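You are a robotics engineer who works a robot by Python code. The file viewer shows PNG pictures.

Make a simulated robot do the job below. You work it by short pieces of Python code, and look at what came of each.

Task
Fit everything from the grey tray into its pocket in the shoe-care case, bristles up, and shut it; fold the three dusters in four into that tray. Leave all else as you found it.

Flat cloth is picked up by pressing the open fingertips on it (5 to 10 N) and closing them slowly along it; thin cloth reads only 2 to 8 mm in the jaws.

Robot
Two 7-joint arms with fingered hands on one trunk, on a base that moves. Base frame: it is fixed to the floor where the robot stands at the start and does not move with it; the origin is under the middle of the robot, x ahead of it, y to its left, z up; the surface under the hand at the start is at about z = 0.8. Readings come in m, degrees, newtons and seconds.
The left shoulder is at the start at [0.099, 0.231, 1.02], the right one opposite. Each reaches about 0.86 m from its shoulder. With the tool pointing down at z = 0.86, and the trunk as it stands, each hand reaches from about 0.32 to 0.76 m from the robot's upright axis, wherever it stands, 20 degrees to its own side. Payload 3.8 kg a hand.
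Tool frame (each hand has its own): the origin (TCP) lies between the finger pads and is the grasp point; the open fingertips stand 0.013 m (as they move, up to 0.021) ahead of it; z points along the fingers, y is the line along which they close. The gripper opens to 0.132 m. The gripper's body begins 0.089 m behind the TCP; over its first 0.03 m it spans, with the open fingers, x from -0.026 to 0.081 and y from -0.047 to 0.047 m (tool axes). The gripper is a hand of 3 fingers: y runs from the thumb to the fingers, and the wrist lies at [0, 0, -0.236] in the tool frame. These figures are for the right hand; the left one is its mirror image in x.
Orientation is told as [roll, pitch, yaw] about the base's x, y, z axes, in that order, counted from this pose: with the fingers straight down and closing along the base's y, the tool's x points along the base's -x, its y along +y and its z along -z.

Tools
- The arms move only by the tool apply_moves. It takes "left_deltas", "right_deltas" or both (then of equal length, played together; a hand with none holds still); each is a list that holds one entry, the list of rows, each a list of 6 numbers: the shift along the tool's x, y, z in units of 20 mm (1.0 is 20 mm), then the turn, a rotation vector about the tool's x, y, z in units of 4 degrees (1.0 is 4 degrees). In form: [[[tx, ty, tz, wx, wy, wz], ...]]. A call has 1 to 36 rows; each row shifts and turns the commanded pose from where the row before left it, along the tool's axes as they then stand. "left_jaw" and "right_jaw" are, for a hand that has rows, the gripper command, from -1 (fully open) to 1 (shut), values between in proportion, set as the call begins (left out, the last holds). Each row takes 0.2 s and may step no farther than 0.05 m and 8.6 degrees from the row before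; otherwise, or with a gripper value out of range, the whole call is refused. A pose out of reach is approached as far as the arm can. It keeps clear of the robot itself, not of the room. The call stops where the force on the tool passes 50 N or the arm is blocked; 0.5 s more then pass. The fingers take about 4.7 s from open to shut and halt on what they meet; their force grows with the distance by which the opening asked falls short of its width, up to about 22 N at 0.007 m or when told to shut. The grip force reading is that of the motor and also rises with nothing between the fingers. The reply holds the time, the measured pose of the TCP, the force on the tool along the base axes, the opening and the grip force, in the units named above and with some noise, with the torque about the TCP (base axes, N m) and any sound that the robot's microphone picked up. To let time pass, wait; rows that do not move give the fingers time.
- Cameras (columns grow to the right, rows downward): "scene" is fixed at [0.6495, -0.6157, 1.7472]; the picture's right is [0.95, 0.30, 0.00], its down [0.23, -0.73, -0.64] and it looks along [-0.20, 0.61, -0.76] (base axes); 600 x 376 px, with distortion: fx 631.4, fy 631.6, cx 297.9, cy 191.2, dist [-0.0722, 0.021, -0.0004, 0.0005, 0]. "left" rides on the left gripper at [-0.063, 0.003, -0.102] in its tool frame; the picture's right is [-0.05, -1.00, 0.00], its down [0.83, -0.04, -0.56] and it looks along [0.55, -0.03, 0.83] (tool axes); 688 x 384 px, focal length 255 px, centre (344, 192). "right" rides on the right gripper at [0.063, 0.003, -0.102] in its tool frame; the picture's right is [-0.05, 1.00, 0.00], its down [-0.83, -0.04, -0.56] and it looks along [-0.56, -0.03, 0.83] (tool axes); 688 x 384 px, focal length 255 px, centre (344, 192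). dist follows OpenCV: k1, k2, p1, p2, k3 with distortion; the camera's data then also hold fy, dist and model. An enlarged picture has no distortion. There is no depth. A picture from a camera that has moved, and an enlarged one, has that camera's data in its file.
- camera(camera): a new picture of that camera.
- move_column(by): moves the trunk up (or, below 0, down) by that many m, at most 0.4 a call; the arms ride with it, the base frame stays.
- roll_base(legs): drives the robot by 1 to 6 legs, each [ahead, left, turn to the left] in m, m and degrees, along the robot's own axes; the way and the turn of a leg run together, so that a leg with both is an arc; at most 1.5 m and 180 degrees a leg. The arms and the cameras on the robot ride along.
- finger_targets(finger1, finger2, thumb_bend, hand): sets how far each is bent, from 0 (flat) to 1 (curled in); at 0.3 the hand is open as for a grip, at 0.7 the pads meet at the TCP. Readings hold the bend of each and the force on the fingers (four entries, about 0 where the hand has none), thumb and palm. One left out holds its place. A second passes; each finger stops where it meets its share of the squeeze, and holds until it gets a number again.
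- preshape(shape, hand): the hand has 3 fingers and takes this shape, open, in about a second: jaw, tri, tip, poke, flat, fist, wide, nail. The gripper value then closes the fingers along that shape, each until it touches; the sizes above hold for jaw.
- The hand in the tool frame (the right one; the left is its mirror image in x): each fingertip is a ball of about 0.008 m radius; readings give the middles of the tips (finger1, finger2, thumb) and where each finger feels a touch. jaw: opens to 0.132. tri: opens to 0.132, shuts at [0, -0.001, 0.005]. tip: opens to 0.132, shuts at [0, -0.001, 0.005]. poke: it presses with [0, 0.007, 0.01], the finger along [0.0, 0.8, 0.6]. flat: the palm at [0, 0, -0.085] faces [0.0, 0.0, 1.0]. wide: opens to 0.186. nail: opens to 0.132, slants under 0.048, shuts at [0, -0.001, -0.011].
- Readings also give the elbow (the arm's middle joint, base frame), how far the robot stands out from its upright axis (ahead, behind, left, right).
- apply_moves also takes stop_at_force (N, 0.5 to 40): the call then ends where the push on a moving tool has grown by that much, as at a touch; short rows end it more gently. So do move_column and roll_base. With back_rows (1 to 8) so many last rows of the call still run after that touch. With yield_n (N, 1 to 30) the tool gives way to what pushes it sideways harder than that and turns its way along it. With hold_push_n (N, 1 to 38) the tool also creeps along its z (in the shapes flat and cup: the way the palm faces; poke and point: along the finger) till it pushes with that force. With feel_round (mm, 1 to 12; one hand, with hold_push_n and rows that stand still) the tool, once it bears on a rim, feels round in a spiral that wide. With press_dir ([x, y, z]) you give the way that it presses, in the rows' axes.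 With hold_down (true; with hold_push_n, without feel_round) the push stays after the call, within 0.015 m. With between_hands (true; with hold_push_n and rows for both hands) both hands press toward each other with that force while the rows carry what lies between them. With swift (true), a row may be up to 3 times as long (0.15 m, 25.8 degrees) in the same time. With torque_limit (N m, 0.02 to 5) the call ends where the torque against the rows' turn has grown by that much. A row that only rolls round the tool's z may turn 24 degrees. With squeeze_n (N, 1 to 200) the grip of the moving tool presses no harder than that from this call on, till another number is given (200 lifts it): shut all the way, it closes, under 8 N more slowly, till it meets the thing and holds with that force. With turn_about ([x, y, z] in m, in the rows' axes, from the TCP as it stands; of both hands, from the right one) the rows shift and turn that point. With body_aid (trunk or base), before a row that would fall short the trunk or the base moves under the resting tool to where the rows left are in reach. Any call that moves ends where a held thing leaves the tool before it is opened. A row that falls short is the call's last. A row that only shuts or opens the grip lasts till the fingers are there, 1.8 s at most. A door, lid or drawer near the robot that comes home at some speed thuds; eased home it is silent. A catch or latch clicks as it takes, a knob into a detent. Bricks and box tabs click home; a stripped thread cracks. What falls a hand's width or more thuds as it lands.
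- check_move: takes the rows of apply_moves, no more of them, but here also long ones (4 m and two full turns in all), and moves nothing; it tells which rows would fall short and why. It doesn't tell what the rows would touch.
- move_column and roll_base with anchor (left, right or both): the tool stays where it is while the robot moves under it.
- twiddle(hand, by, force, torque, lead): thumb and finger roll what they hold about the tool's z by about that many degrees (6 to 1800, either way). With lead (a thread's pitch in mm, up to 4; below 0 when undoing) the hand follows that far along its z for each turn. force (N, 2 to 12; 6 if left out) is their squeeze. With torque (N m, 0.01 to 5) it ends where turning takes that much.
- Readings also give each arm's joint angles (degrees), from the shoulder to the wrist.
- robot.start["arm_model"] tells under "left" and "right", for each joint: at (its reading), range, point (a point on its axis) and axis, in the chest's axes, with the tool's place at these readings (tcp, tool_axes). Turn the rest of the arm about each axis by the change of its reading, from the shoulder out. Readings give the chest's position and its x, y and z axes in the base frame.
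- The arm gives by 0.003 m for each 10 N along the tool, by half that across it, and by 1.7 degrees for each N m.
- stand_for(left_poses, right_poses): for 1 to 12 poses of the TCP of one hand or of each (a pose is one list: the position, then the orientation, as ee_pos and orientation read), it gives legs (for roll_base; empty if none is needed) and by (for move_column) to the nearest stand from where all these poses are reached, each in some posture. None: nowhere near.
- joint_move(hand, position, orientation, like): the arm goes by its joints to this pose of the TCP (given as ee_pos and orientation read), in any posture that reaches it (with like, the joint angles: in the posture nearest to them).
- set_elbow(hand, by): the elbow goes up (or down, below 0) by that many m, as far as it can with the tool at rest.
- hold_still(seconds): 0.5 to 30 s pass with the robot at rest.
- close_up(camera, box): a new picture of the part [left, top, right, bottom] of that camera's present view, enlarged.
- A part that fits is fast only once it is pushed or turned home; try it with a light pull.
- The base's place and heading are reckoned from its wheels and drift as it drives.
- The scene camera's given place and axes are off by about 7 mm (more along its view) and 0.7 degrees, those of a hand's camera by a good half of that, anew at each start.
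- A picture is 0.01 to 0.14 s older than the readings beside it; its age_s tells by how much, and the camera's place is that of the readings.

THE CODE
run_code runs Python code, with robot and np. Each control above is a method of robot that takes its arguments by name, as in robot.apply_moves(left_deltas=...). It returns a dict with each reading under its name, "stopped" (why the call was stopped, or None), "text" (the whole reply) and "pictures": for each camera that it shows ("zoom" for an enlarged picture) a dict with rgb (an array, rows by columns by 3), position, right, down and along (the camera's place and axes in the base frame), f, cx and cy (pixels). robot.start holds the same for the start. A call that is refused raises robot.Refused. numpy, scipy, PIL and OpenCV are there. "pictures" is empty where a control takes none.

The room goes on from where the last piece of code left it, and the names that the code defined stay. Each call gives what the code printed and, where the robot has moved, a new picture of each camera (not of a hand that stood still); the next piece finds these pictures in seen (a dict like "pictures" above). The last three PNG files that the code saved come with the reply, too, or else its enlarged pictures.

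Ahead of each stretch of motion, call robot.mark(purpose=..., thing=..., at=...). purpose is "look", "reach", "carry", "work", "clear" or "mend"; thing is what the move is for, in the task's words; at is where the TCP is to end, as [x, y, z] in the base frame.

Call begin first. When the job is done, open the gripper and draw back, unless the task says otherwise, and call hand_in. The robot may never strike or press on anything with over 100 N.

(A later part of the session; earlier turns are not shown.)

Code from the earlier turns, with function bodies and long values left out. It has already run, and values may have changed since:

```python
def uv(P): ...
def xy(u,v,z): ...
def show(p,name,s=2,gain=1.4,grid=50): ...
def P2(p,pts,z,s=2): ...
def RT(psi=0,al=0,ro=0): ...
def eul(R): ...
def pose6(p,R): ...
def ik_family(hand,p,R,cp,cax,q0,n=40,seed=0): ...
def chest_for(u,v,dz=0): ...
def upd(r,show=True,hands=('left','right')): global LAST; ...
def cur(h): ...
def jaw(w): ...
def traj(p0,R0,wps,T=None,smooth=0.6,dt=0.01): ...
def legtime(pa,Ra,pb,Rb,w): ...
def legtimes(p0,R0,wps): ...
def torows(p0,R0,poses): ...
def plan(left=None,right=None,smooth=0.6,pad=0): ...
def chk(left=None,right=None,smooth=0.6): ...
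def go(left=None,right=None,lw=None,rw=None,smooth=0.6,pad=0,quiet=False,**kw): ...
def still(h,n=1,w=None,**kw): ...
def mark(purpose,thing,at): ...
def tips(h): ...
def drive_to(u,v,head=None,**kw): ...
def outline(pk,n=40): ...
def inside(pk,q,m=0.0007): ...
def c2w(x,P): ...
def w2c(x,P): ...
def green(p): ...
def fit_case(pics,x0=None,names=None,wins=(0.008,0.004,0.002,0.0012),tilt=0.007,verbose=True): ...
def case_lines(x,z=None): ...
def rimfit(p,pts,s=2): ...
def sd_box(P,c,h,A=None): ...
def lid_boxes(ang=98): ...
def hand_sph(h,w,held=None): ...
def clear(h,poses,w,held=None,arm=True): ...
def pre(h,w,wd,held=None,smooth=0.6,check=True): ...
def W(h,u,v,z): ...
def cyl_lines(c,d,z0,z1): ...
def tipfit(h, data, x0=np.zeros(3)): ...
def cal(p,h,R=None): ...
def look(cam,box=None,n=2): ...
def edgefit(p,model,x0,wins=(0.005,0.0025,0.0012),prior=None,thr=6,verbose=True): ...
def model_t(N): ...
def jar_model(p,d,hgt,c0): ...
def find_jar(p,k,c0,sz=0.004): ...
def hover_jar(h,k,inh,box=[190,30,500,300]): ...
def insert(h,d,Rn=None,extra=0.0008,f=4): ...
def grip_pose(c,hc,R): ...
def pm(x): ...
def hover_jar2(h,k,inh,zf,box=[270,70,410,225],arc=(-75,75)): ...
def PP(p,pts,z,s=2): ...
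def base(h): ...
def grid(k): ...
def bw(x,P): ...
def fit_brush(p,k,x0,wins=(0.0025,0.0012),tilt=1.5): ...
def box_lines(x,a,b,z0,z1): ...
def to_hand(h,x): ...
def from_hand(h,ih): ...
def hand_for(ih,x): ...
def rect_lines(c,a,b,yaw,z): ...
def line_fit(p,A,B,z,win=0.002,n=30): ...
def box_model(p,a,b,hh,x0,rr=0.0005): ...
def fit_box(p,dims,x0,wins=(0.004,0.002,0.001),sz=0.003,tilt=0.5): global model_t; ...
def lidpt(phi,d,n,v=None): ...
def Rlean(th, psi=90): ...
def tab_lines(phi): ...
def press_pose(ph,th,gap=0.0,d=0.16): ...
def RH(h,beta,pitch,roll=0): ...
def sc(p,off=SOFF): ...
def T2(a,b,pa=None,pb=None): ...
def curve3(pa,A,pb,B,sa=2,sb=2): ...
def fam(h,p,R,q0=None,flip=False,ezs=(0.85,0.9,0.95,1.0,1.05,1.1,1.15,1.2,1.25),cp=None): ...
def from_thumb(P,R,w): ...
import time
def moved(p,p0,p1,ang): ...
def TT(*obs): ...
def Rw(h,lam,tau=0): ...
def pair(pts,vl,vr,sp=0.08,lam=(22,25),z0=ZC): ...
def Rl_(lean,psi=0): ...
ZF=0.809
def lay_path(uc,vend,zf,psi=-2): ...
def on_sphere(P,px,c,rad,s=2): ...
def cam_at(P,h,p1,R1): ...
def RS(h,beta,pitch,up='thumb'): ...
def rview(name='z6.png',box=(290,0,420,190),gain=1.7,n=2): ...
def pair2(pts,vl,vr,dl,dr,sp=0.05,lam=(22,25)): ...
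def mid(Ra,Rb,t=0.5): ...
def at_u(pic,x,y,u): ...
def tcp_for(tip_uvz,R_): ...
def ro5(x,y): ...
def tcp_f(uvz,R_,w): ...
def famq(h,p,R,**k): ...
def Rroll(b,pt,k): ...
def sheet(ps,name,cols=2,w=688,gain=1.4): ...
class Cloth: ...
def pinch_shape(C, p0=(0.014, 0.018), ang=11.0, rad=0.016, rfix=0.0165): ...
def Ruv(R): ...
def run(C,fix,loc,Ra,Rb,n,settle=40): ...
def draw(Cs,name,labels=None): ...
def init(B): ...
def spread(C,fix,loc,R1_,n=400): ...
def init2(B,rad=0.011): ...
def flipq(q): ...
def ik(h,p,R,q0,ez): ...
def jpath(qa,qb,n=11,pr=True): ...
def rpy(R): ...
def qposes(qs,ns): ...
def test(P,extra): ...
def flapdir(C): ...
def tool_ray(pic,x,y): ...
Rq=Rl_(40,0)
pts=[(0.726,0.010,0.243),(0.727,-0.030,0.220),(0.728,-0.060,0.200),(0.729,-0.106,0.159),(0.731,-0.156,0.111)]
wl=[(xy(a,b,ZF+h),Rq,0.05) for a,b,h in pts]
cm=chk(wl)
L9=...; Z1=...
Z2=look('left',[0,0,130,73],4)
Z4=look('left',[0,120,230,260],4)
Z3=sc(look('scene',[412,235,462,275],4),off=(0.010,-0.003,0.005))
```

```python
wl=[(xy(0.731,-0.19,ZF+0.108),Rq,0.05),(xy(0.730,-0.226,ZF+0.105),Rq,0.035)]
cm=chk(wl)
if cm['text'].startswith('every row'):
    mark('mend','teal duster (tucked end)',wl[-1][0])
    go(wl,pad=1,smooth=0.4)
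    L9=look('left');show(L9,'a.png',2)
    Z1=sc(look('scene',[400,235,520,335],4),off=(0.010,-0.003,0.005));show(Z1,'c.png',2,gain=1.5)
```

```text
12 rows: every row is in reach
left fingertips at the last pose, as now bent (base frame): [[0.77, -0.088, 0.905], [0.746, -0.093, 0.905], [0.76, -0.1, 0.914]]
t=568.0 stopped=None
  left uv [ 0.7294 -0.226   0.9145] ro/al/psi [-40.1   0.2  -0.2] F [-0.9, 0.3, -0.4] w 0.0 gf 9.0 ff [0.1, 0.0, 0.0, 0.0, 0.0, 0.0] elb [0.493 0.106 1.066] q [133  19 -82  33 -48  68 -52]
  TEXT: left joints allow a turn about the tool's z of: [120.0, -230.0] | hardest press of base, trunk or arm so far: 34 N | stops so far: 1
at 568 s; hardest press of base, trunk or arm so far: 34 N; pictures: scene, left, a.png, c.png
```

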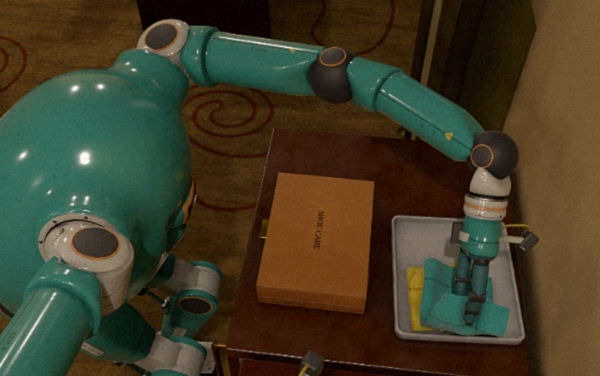

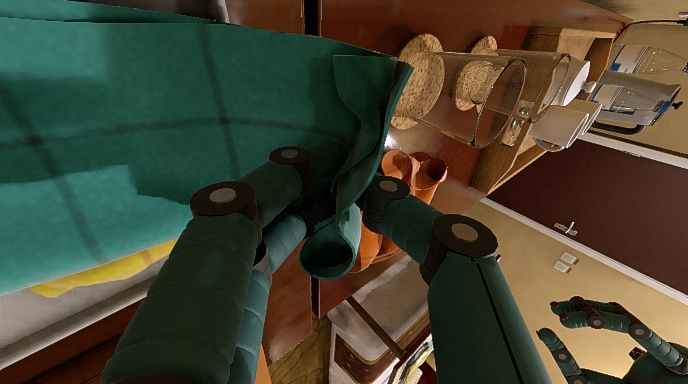

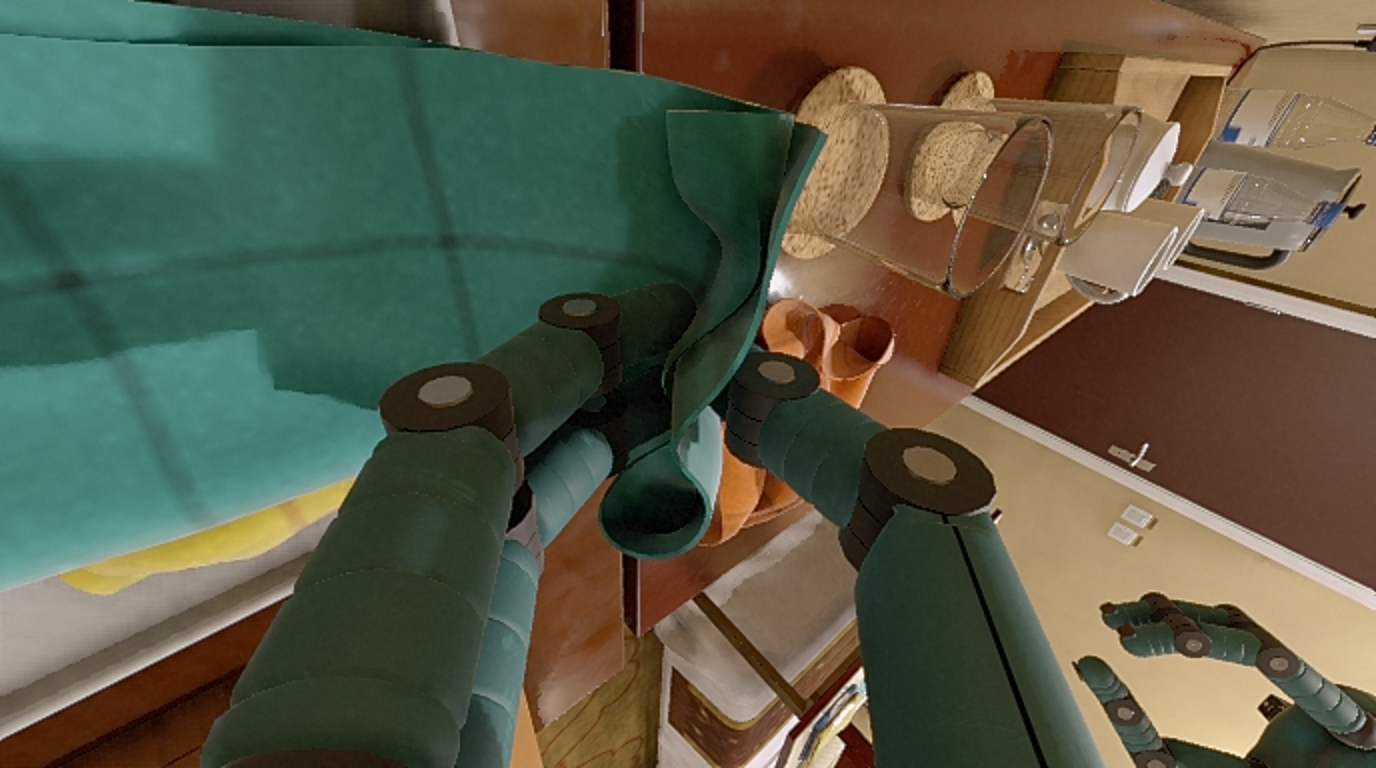

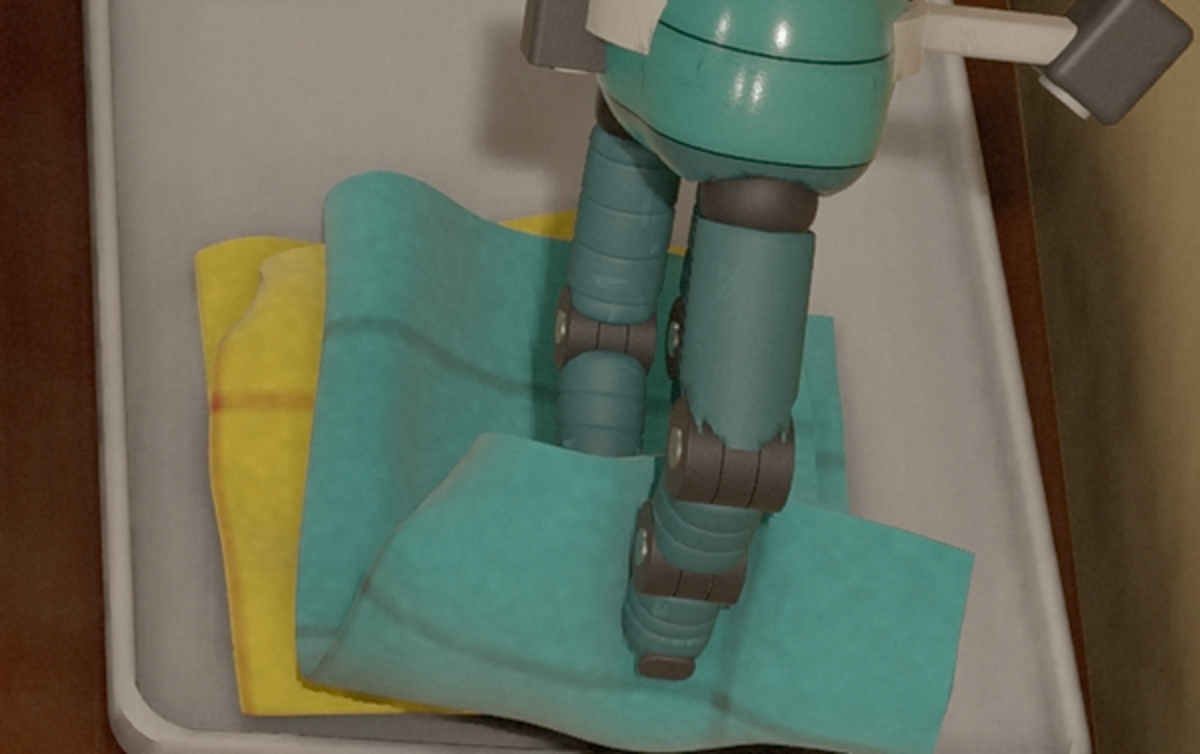

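```python
p,R=cur('left')
print('near stripe',TT((L9,200,525),(Z1,327,330)))
for z in (0.815,0.825,0.835,0.845): print(z,P2(Z1,[(326,200),(380,171),(500,224),(570,241),(680,256),(812,316),(833,318),(843,465)],z).round(3).tolist())
print('cross L',P2(L9,[(68,281),(448,241)],0.825),P2(L9,[(68,281),(448,241)],0.84))
print('stripe scene',P2(Z1,[(530,390),(655,400),(830,462)],0.825))
print('yellow',P2(Z1,[(197,253),(575,211),(243,714)],0.815))
```

```text
near stripe (array([ 0.6777, -0.1242,  0.8333]), [0.0012, 0.0012], array([ 0.0517,  0.1302, -0.0032]))
0.815 [[0.681, -0.077, 0.815], [0.694, -0.067, 0.815], [0.722, -0.078, 0.815], [0.738, -0.081, 0.815], [0.764, -0.082, 0.815], [0.794, -0.095, 0.815], [0.799, -0.095, 0.815], [0.798, -0.135, 0.815]]
0.825 [[0.679, -0.084, 0.825], [0.692, -0.074, 0.825], [0.72, -0.085, 0.825], [0.736, -0.088, 0.825], [0.762, -0.089, 0.825], [0.791, -0.102, 0.825], [0.796, -0.102, 0.825], [0.795, -0.141, 0.825]]
0.835 [[0.678, -0.091, 0.835], [0.69, -0.081, 0.835], [0.718, -0.092, 0.835], [0.734, -0.095, 0.835], [0.759, -0.096, 0.835], [0.788, -0.109, 0.835], [0.793, -0.109, 0.835], [0.793, -0.148, 0.835]]
0.845 [[0.676, -0.098, 0.845], [0.689, -0.088, 0.845], [0.716, -0.099, 0.845], [0.732, -0.102, 0.845], [0.757, -0.103, 0.845], [0.786, -0.115, 0.845], [0.79, -0.115, 0.845], [0.79, -0.154, 0.845]]
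cross L [[ 0.7444 -0.1267  0.825 ]
 [ 0.7395 -0.2051  0.825 ]] [[ 0.749  -0.1298  0.84  ]
 [ 0.7445 -0.201   0.84  ]]
stripe scene [[ 0.7256 -0.1304  0.825 ]
 [ 0.7539 -0.1294  0.825 ]
 [ 0.7926 -0.1409  0.825 ]]
yellow [[ 0.6503 -0.0959  0.815 ]
 [ 0.7397 -0.0724  0.815 ]
 [ 0.6624 -0.2159  0.815 ]]
at 568 s; hardest press of base, trunk or arm so far: 34 N; pictures: none, as the robot has not moved
```

```python
Rf=Rl_(35,-3)
pts=[(0.730,-0.200,0.108,0.1),(0.731,-0.180,0.105,0.25),(0.733,-0.154,0.090,0.55),(0.735,-0.132,0.067,0.85),(0.736,-0.121,0.050,1.0)]
wl=[(xy(a,b,ZF+h),mid(Rq,Rf,t),0.045) for a,b,h,t in pts]
cm=chk(wl)
if cm['text'].startswith('every row'):
    mark('work','teal duster (second fold, in the tray)',wl[-1][0])
    go(wl,pad=1)
    L9=look('left');show(L9,'a.png',2)
    Z1=sc(look('scene',[400,235,520,335],4),off=(0.010,-0.003,0.005));show(Z1,'c.png',2,gain=1.5)
```

```text
18 rows: every row is in reach
left fingertips at the last pose, as now bent (base frame): [[0.757, 0.017, 0.849], [0.734, 0.013, 0.85], [0.747, 0.005, 0.858]]
t=571.9 stopped=None
  left uv [ 0.7363 -0.1212  0.8593] ro/al/psi [-35.4  -0.1  -2.6] F [-0.8, 0.3, -0.4] w 0.0 gf 8.8 ff [0.1, 0.0, 0.0, 0.0, 0.0, 0.0] elb [0.506 0.2   1.053] q [127  34 -86  51 -50  66 -56]
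  TEXT: left joints allow a turn about the tool's z of: [120.0, -250.0] | hardest press of base, trunk or arm so far: 34 N | stops so far: 1
at 572 s; hardest press of base, trunk or arm so far: 34 N; pictures: scene, left, a.png, c.png
```

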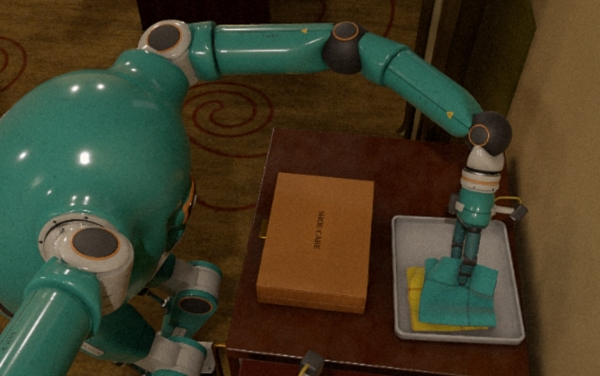

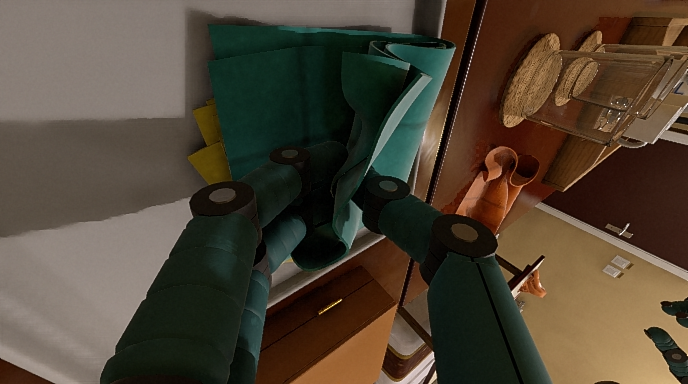

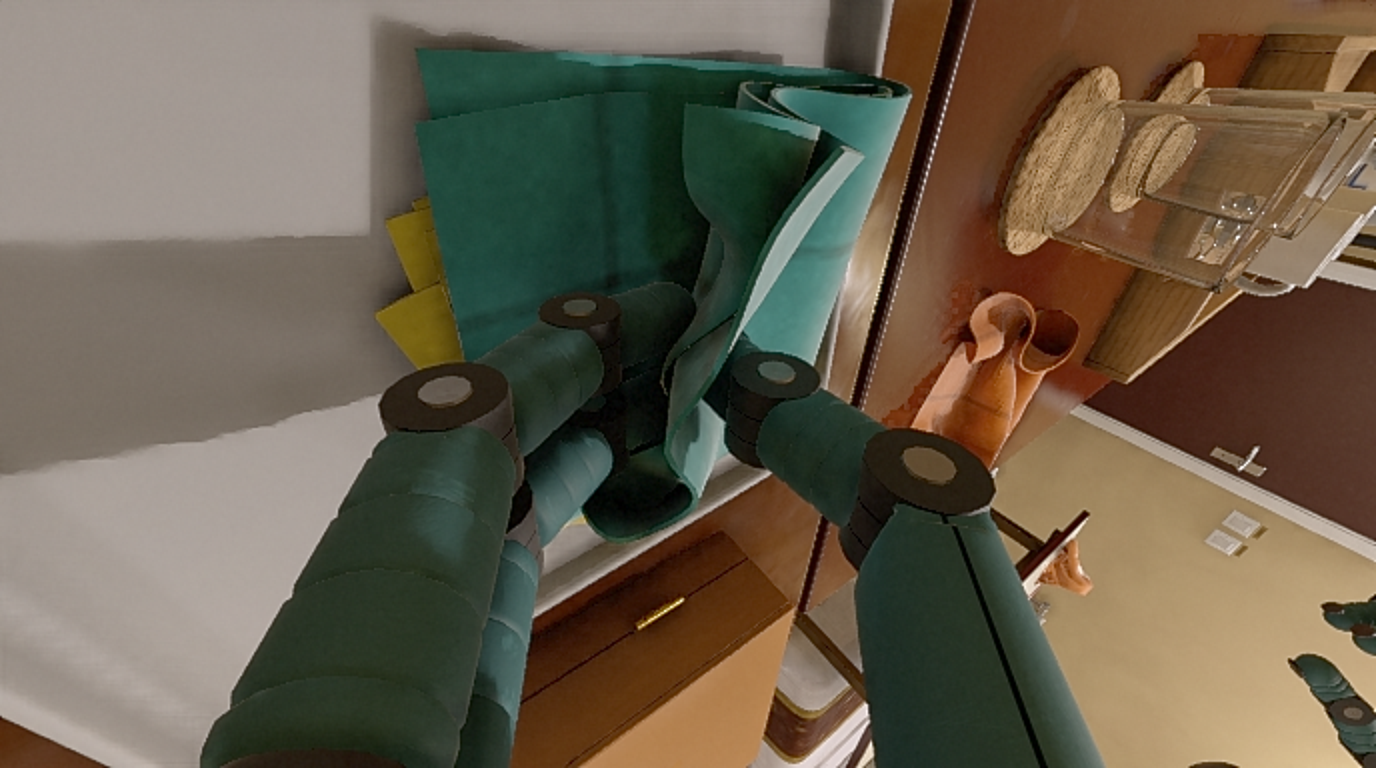

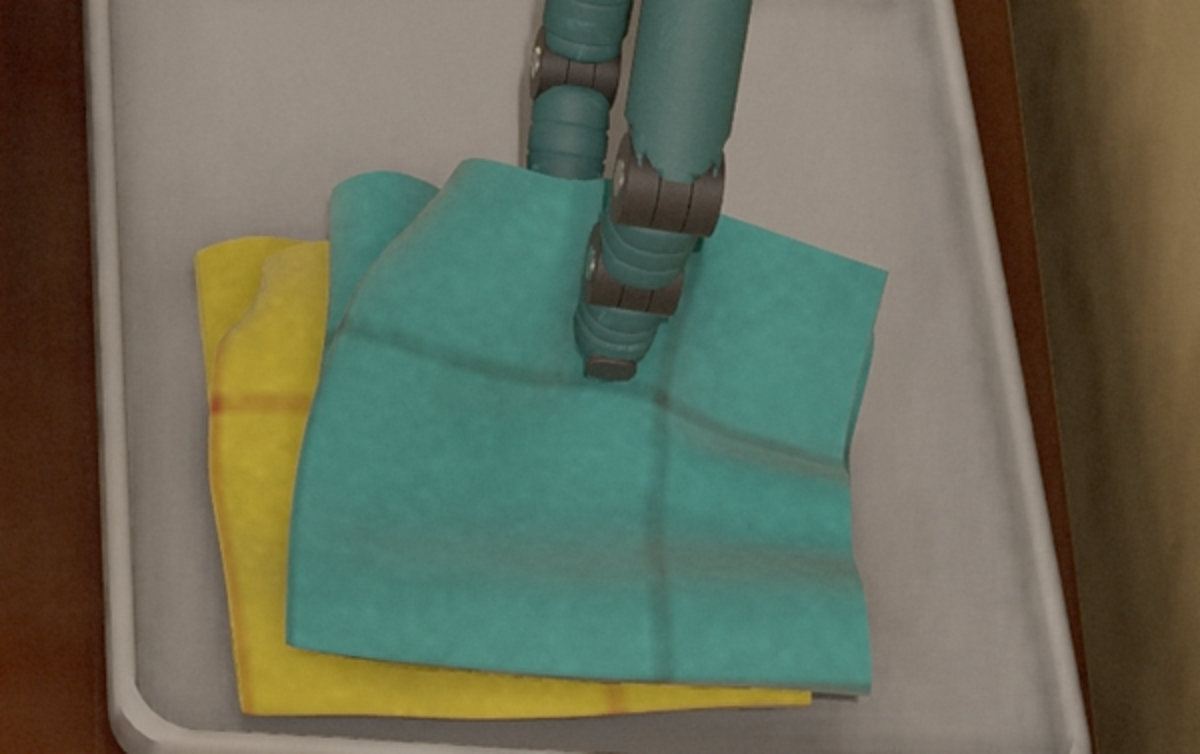

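```python
p,R=cur('left')
print('fold far',TT((L9,911,92),(Z1,870,688)))
print('top corner',TT((L9,863,155),(Z1,888,271)))
print('fold',P2(Z1,[(287,642),(665,680),(870,690)],0.835))
print('lower corners',P2(L9,[(416,49),(417,124),(463,360)],0.82))
print('yellow corners',P2(L9,[(411,203),(387,220),(375,316)],0.815))
```

```text
fold far (array([ 0.7905, -0.2076,  0.8432]), [0.0018, 0.0018], array([-0.058 , -0.0589,  0.0618]))
top corner (array([ 0.7895, -0.1308,  0.889 ]), [0.0014, 0.0014], array([-0.0536, -0.023 , -0.02  ]))
fold [[ 0.6691 -0.2081  0.835 ]
 [ 0.7506 -0.2069  0.835 ]
 [ 0.7945 -0.2037  0.835 ]]
lower corners [[ 0.7986 -0.0886  0.82  ]
 [ 0.7867 -0.0855  0.82  ]
 [ 0.7347 -0.0818  0.82  ]]
yellow corners [[ 0.7714 -0.0812  0.815 ]
 [ 0.7687 -0.0758  0.815 ]
 [ 0.7488 -0.0674  0.815 ]]
at 572 s; hardest press of base, trunk or arm so far: 34 N; pictures: none, as the robot has not moved
```

```python
p0,R0=base('left');a=uv(p0)
wl=[(xy(a[0]+0.001,a[1]+0.022,a[2]+0.001),R0,0.035),(xy(a[0]+0.002,a[1]+0.045,a[2]+0.006),R0,0.04),(xy(a[0]-0.005,a[1]+0.07,a[2]+0.045),R0,0.08),(xy(a[0]-0.04,a[1]+0.06,a[2]+0.10),R0,0.10)]
cm=chk(wl)
if cm['text'].startswith('every row'):
    mark('clear','teal duster',wl[-1][0])
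    still('left',1,w=0.016)
    go(wl,smooth=0.4)
    L9=look('left');show(L9,'a.png',2)
    Z1=sc(look('scene',[400,235,520,335],4),off=(0.010,-0.003,0.005));show(Z1,'c.png',2,gain=1.5)
```

```text
16 rows: every row is in reach
left fingertips at the last pose, as now bent (base frame): [[0.708, 0.068, 0.95], [0.684, 0.064, 0.95], [0.697, 0.056, 0.958]]
t=573.0 stopped=None
  left uv [ 0.7362 -0.1215  0.8594] ro/al/psi [-35.4  -0.1  -2.6] F [-0.7, 0.3, -0.4] w 0.0167 gf 0.0 ff [0.0, 0.0, 0.1, 0.0, 0.1, 0.0] elb [0.506 0.199 1.053] q [128  34 -86  51 -50  66 -56]
  TEXT: left joints allow a turn about the tool's z of: [120.0, -250.0] | hardest press of base, trunk or arm so far: 34 N | stops so far: 1
t=576.3 stopped=None
  left uv [ 0.6959 -0.0615  0.9596] ro/al/psi [-35.    0.1  -2.6] F [-0.7, 0.4, -0.5] w 0.0166 gf 0.0 ff [0.0, 0.0, 0.0, 0.1, 0.0, 0.0] elb [0.482 0.273 1.114] q [136  50 -85  68 -48  72 -48]
  TEXT: left joints allow a turn about the tool's z of: [130.0, -250.0] | hardest press of base, trunk or arm so far: 34 N | stops so far: 1
at 576 s; hardest press of base, trunk or arm so far: 34 N; pictures: scene, left, a.png, c.png
```

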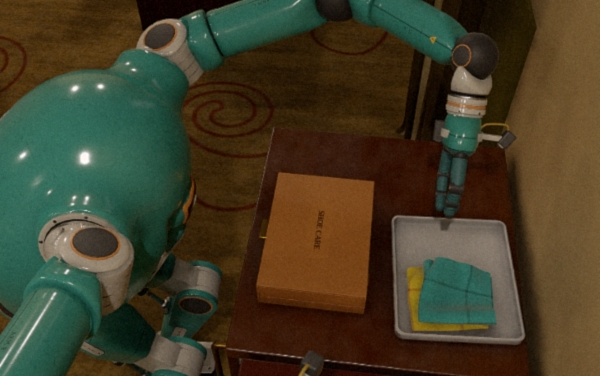

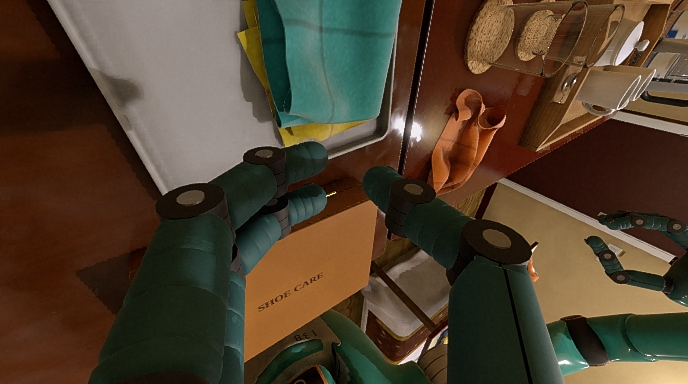

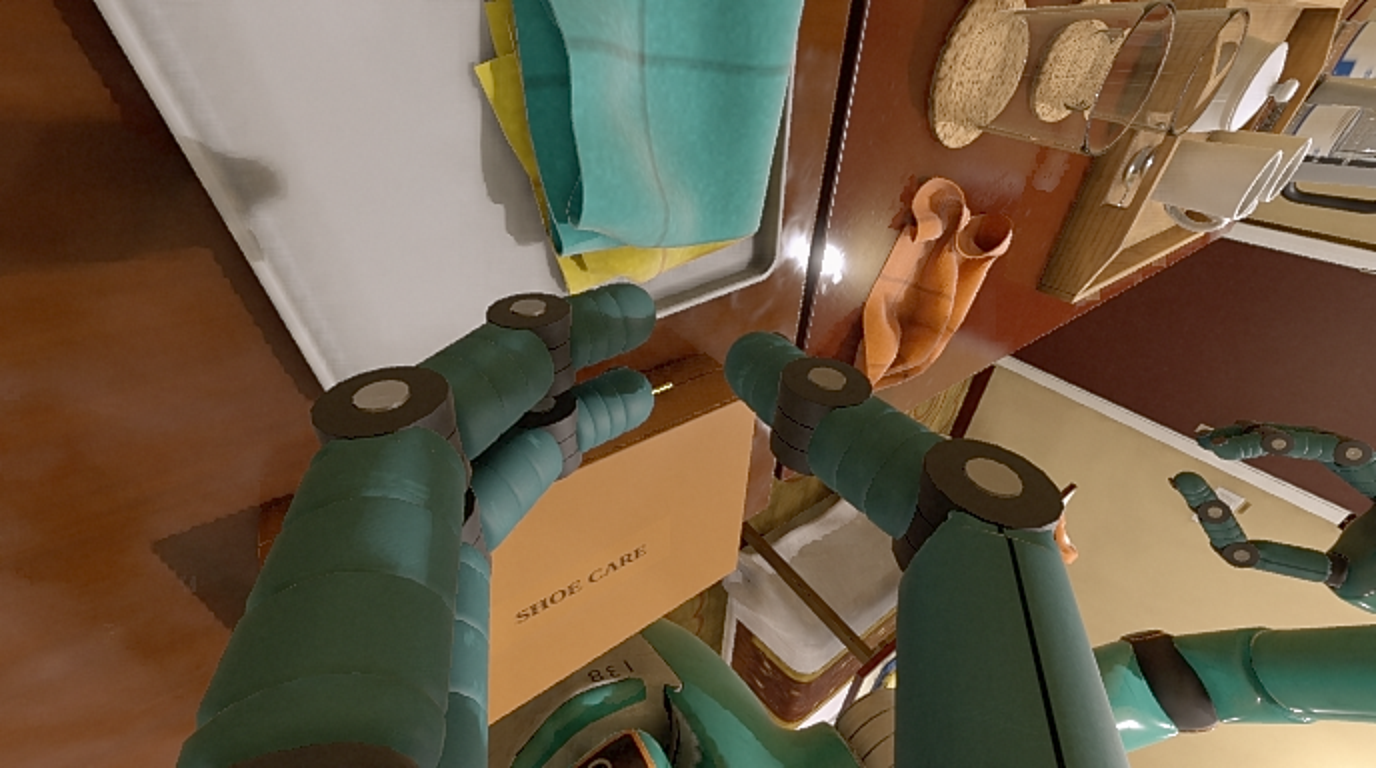

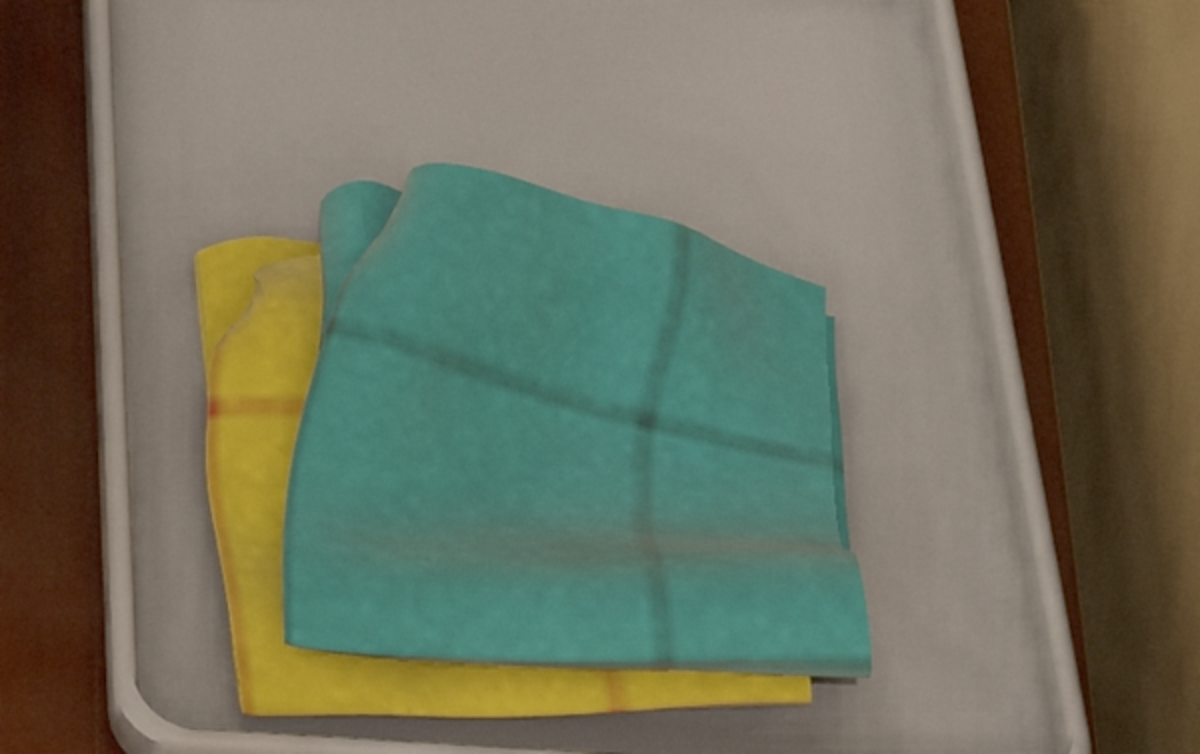

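```python
p,R=cur('left')
print('top stripe edge',TT((L9,566,40),(Z1,684,225)))
print('top cross',TT((L9,639,52),(Z1,647,420)))
print('top near end',TT((L9,584,228),(Z1,420,166)))
print('top near stripe',TT((L9,664,243),(Z1,330,325)))
print('low near end',TT((L9,560,254),(Z1,322,205)))
for z in (0.82,0.825,0.83): print('far corners',z,P2(Z1,[(825,288),(833,318)],z))
RO8=look('right',[250,20,460,190],4);show(RO8,'b.png',2,gain=1.5)
LO8=look('left',[400,60,540,210],4);show(LO8,'a.png',2,gain=1.6)
```

```text
top stripe edge (array([ 0.7582, -0.0921,  0.8424]), [0.0005, 0.0005], array([-0.0638,  0.0445,  0.1118]))
top cross (array([ 0.7529, -0.1328,  0.8215]), [0.0002, 0.0002], array([-0.0604,  0.0229,  0.1524]))
top near end (array([ 0.6963, -0.0884,  0.85  ]), [0.0007, 0.0007], array([-0.0018,  0.0409,  0.1052]))
top near stripe (array([ 0.6782, -0.1305,  0.8424]), [0.0009, 0.0009], array([0.0144, 0.0102, 0.1359]))
low near end (array([ 0.6779, -0.0859,  0.8261]), [0.0002, 0.0002], array([0.0167, 0.056 , 0.1238]))
far corners 0.82 [[ 0.7961 -0.0903  0.82  ]
 [ 0.7974 -0.0984  0.82  ]]
far corners 0.825 [[ 0.7947 -0.0937  0.825 ]
 [ 0.796  -0.1018  0.825 ]]
far corners 0.83 [[ 0.7933 -0.0971  0.83  ]
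 [ 0.7946 -0.1051  0.83  ]]
at 576 s; hardest press of base, trunk or arm so far: 34 N; pictures: b.png, a.png
```

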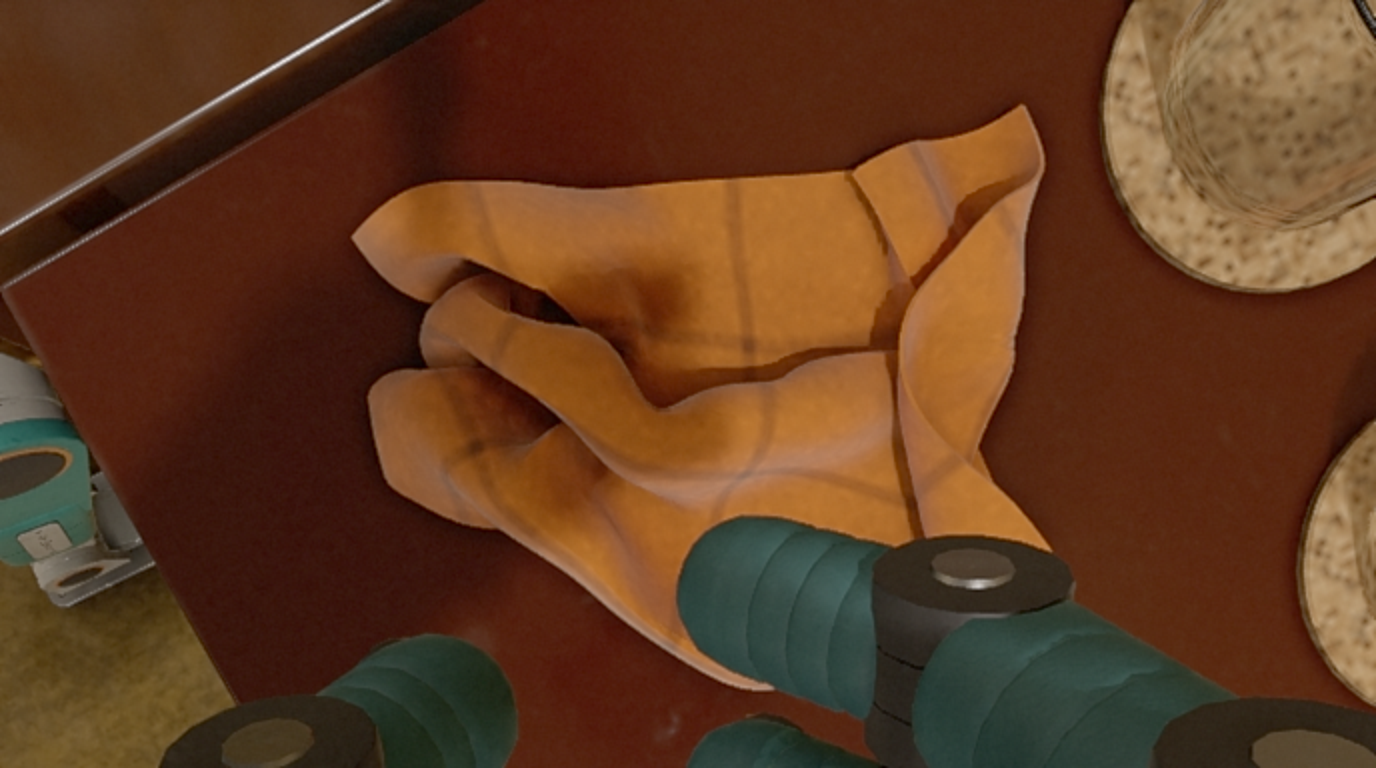

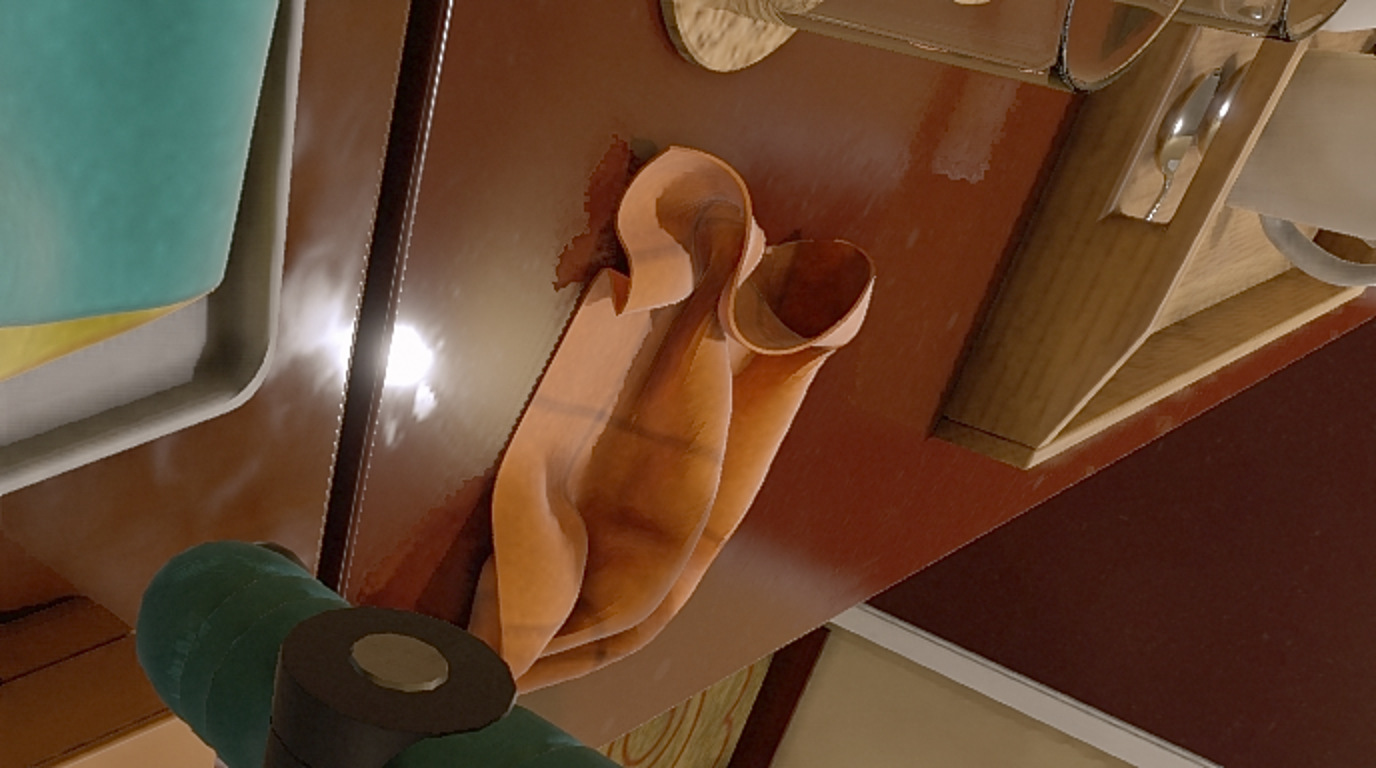

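```python
Ro=Rl_(45,15);p0,R0=base('left')
wl=[(xy(0.60,-0.17,0.965),mid(R0,Ro,0.45),0.13),(xy(0.51,-0.255,0.92),mid(R0,Ro,0.9),0.11),(xy(0.495,-0.29,0.872),Ro,0.06)]
cm=chk(wl)
print(famq('left',xy(0.505,-0.355,0.825),Ro))
if cm['text'].startswith('every row'):
    mark('reach','orange duster (corner)',wl[-1][0])
    go(wl,lw=0.04)
    LO9=look('left',None,3);show(LO9,'a.png',2,gain=1.6)
    RO9=look('right',[250,20,460,190],3);show(RO9,'b.png',2,gain=1.5)
```

```text
20 rows: every row is in reach
left fingertips at the last pose, as now bent (base frame): [[0.546, -0.183, 0.857], [0.525, -0.194, 0.857], [0.545, -0.209, 0.881]]
    [  95   -1  -46   91 -138   78   13] [0.44 0.07 0.85]
    [ 104    7  -57   91 -129   68   23] [0.47 0.09 0.9 ]
    [ 113   12  -67   92 -122   59   30] [0.49 0.1  0.95]
    [ 122   15  -77   92 -117   50   37] [0.5 0.1 1. ]
    [ 131   17  -87   92 -112   40   43] [0.49 0.1  1.05]
    [ 141   16  -98   92 -109   30   50] [0.48 0.08 1.1 ]
    [ 152   13 -110   92 -107   17   60] [0.45 0.06 1.15]
    [ 165    6 -125   91 -164    3  132] [0.4  0.02 1.19]

t=580.5 stopped=None
  left uv [ 0.4945 -0.2894  0.8722] ro/al/psi [-44.9   0.1  14.5] F [-1.0, 0.7, -0.3] w 0.0399 gf 0.0 ff [0.0, 0.1, 0.0, 0.1, 0.1, 0.0] elb [0.471 0.144 1.162] q [ 150   29 -101  107 -106   27   54]
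  TEXT: left joints allow a turn about the tool's z of: [290.0, -180.0] | hardest press of base, trunk or arm so far: 34 N | stops so far: 1
at 581 s; hardest press of base, trunk or arm so far: 34 N; pictures: scene, left, a.png, b.png
```

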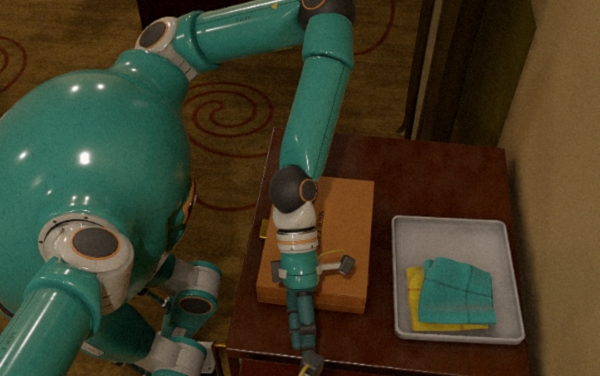

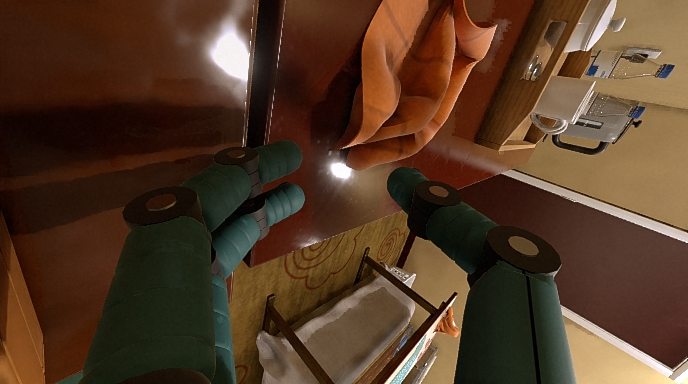

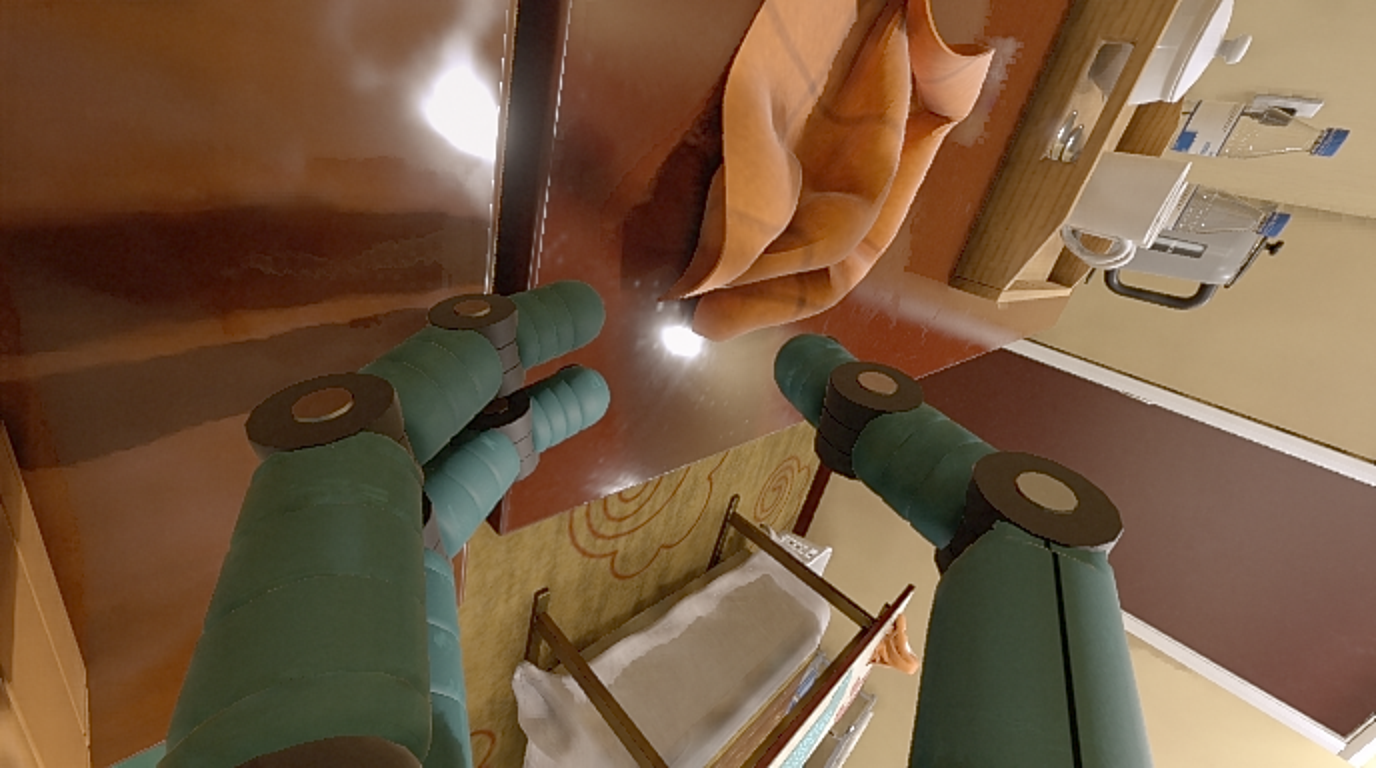

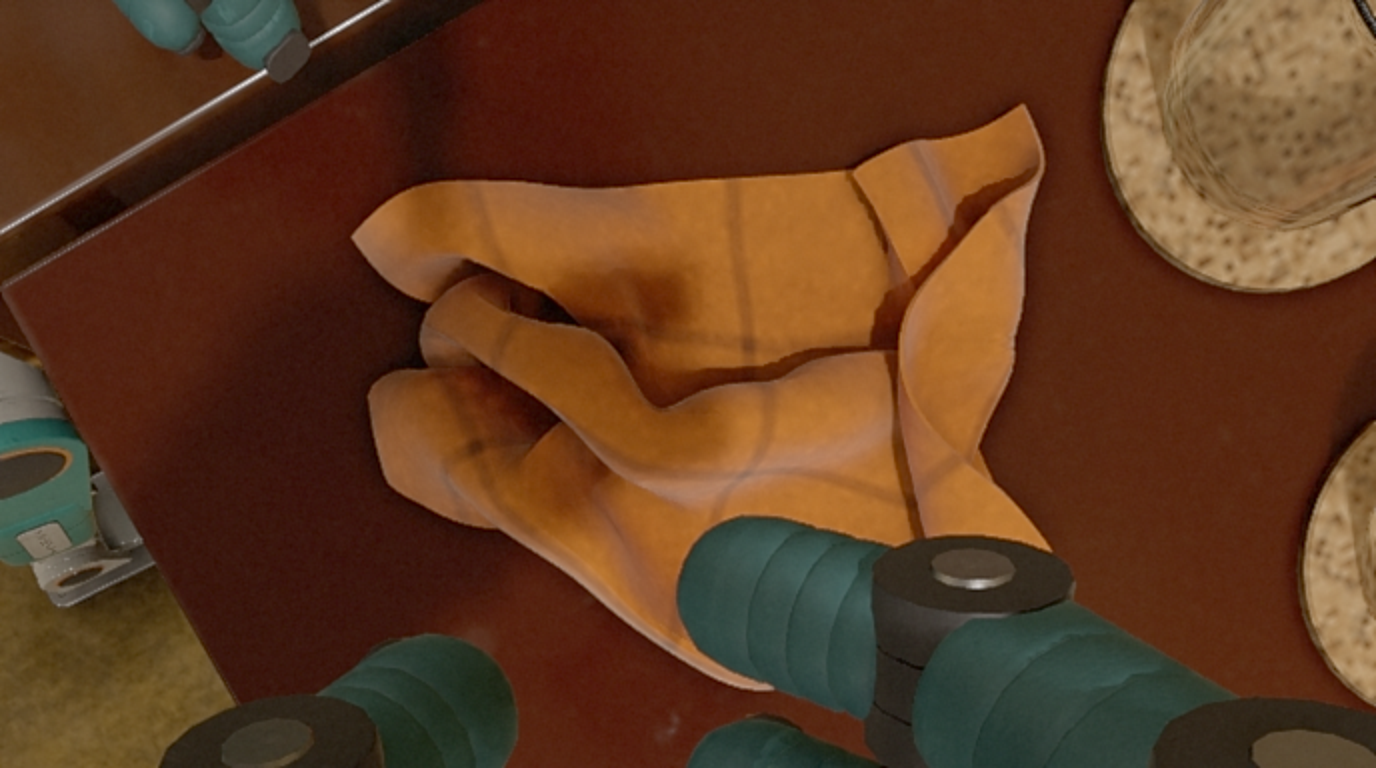

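```python
ZA=look('left',[300,30,480,190],4);show(ZA,'a.png',2,gain=1.8)
ZB=look('left',[400,280,500,370],4);show(ZB,'b.png',2,gain=1.5)
```

```text
at 581 s; hardest press of base, trunk or arm so far: 34 N; pictures: a.png, b.png
```

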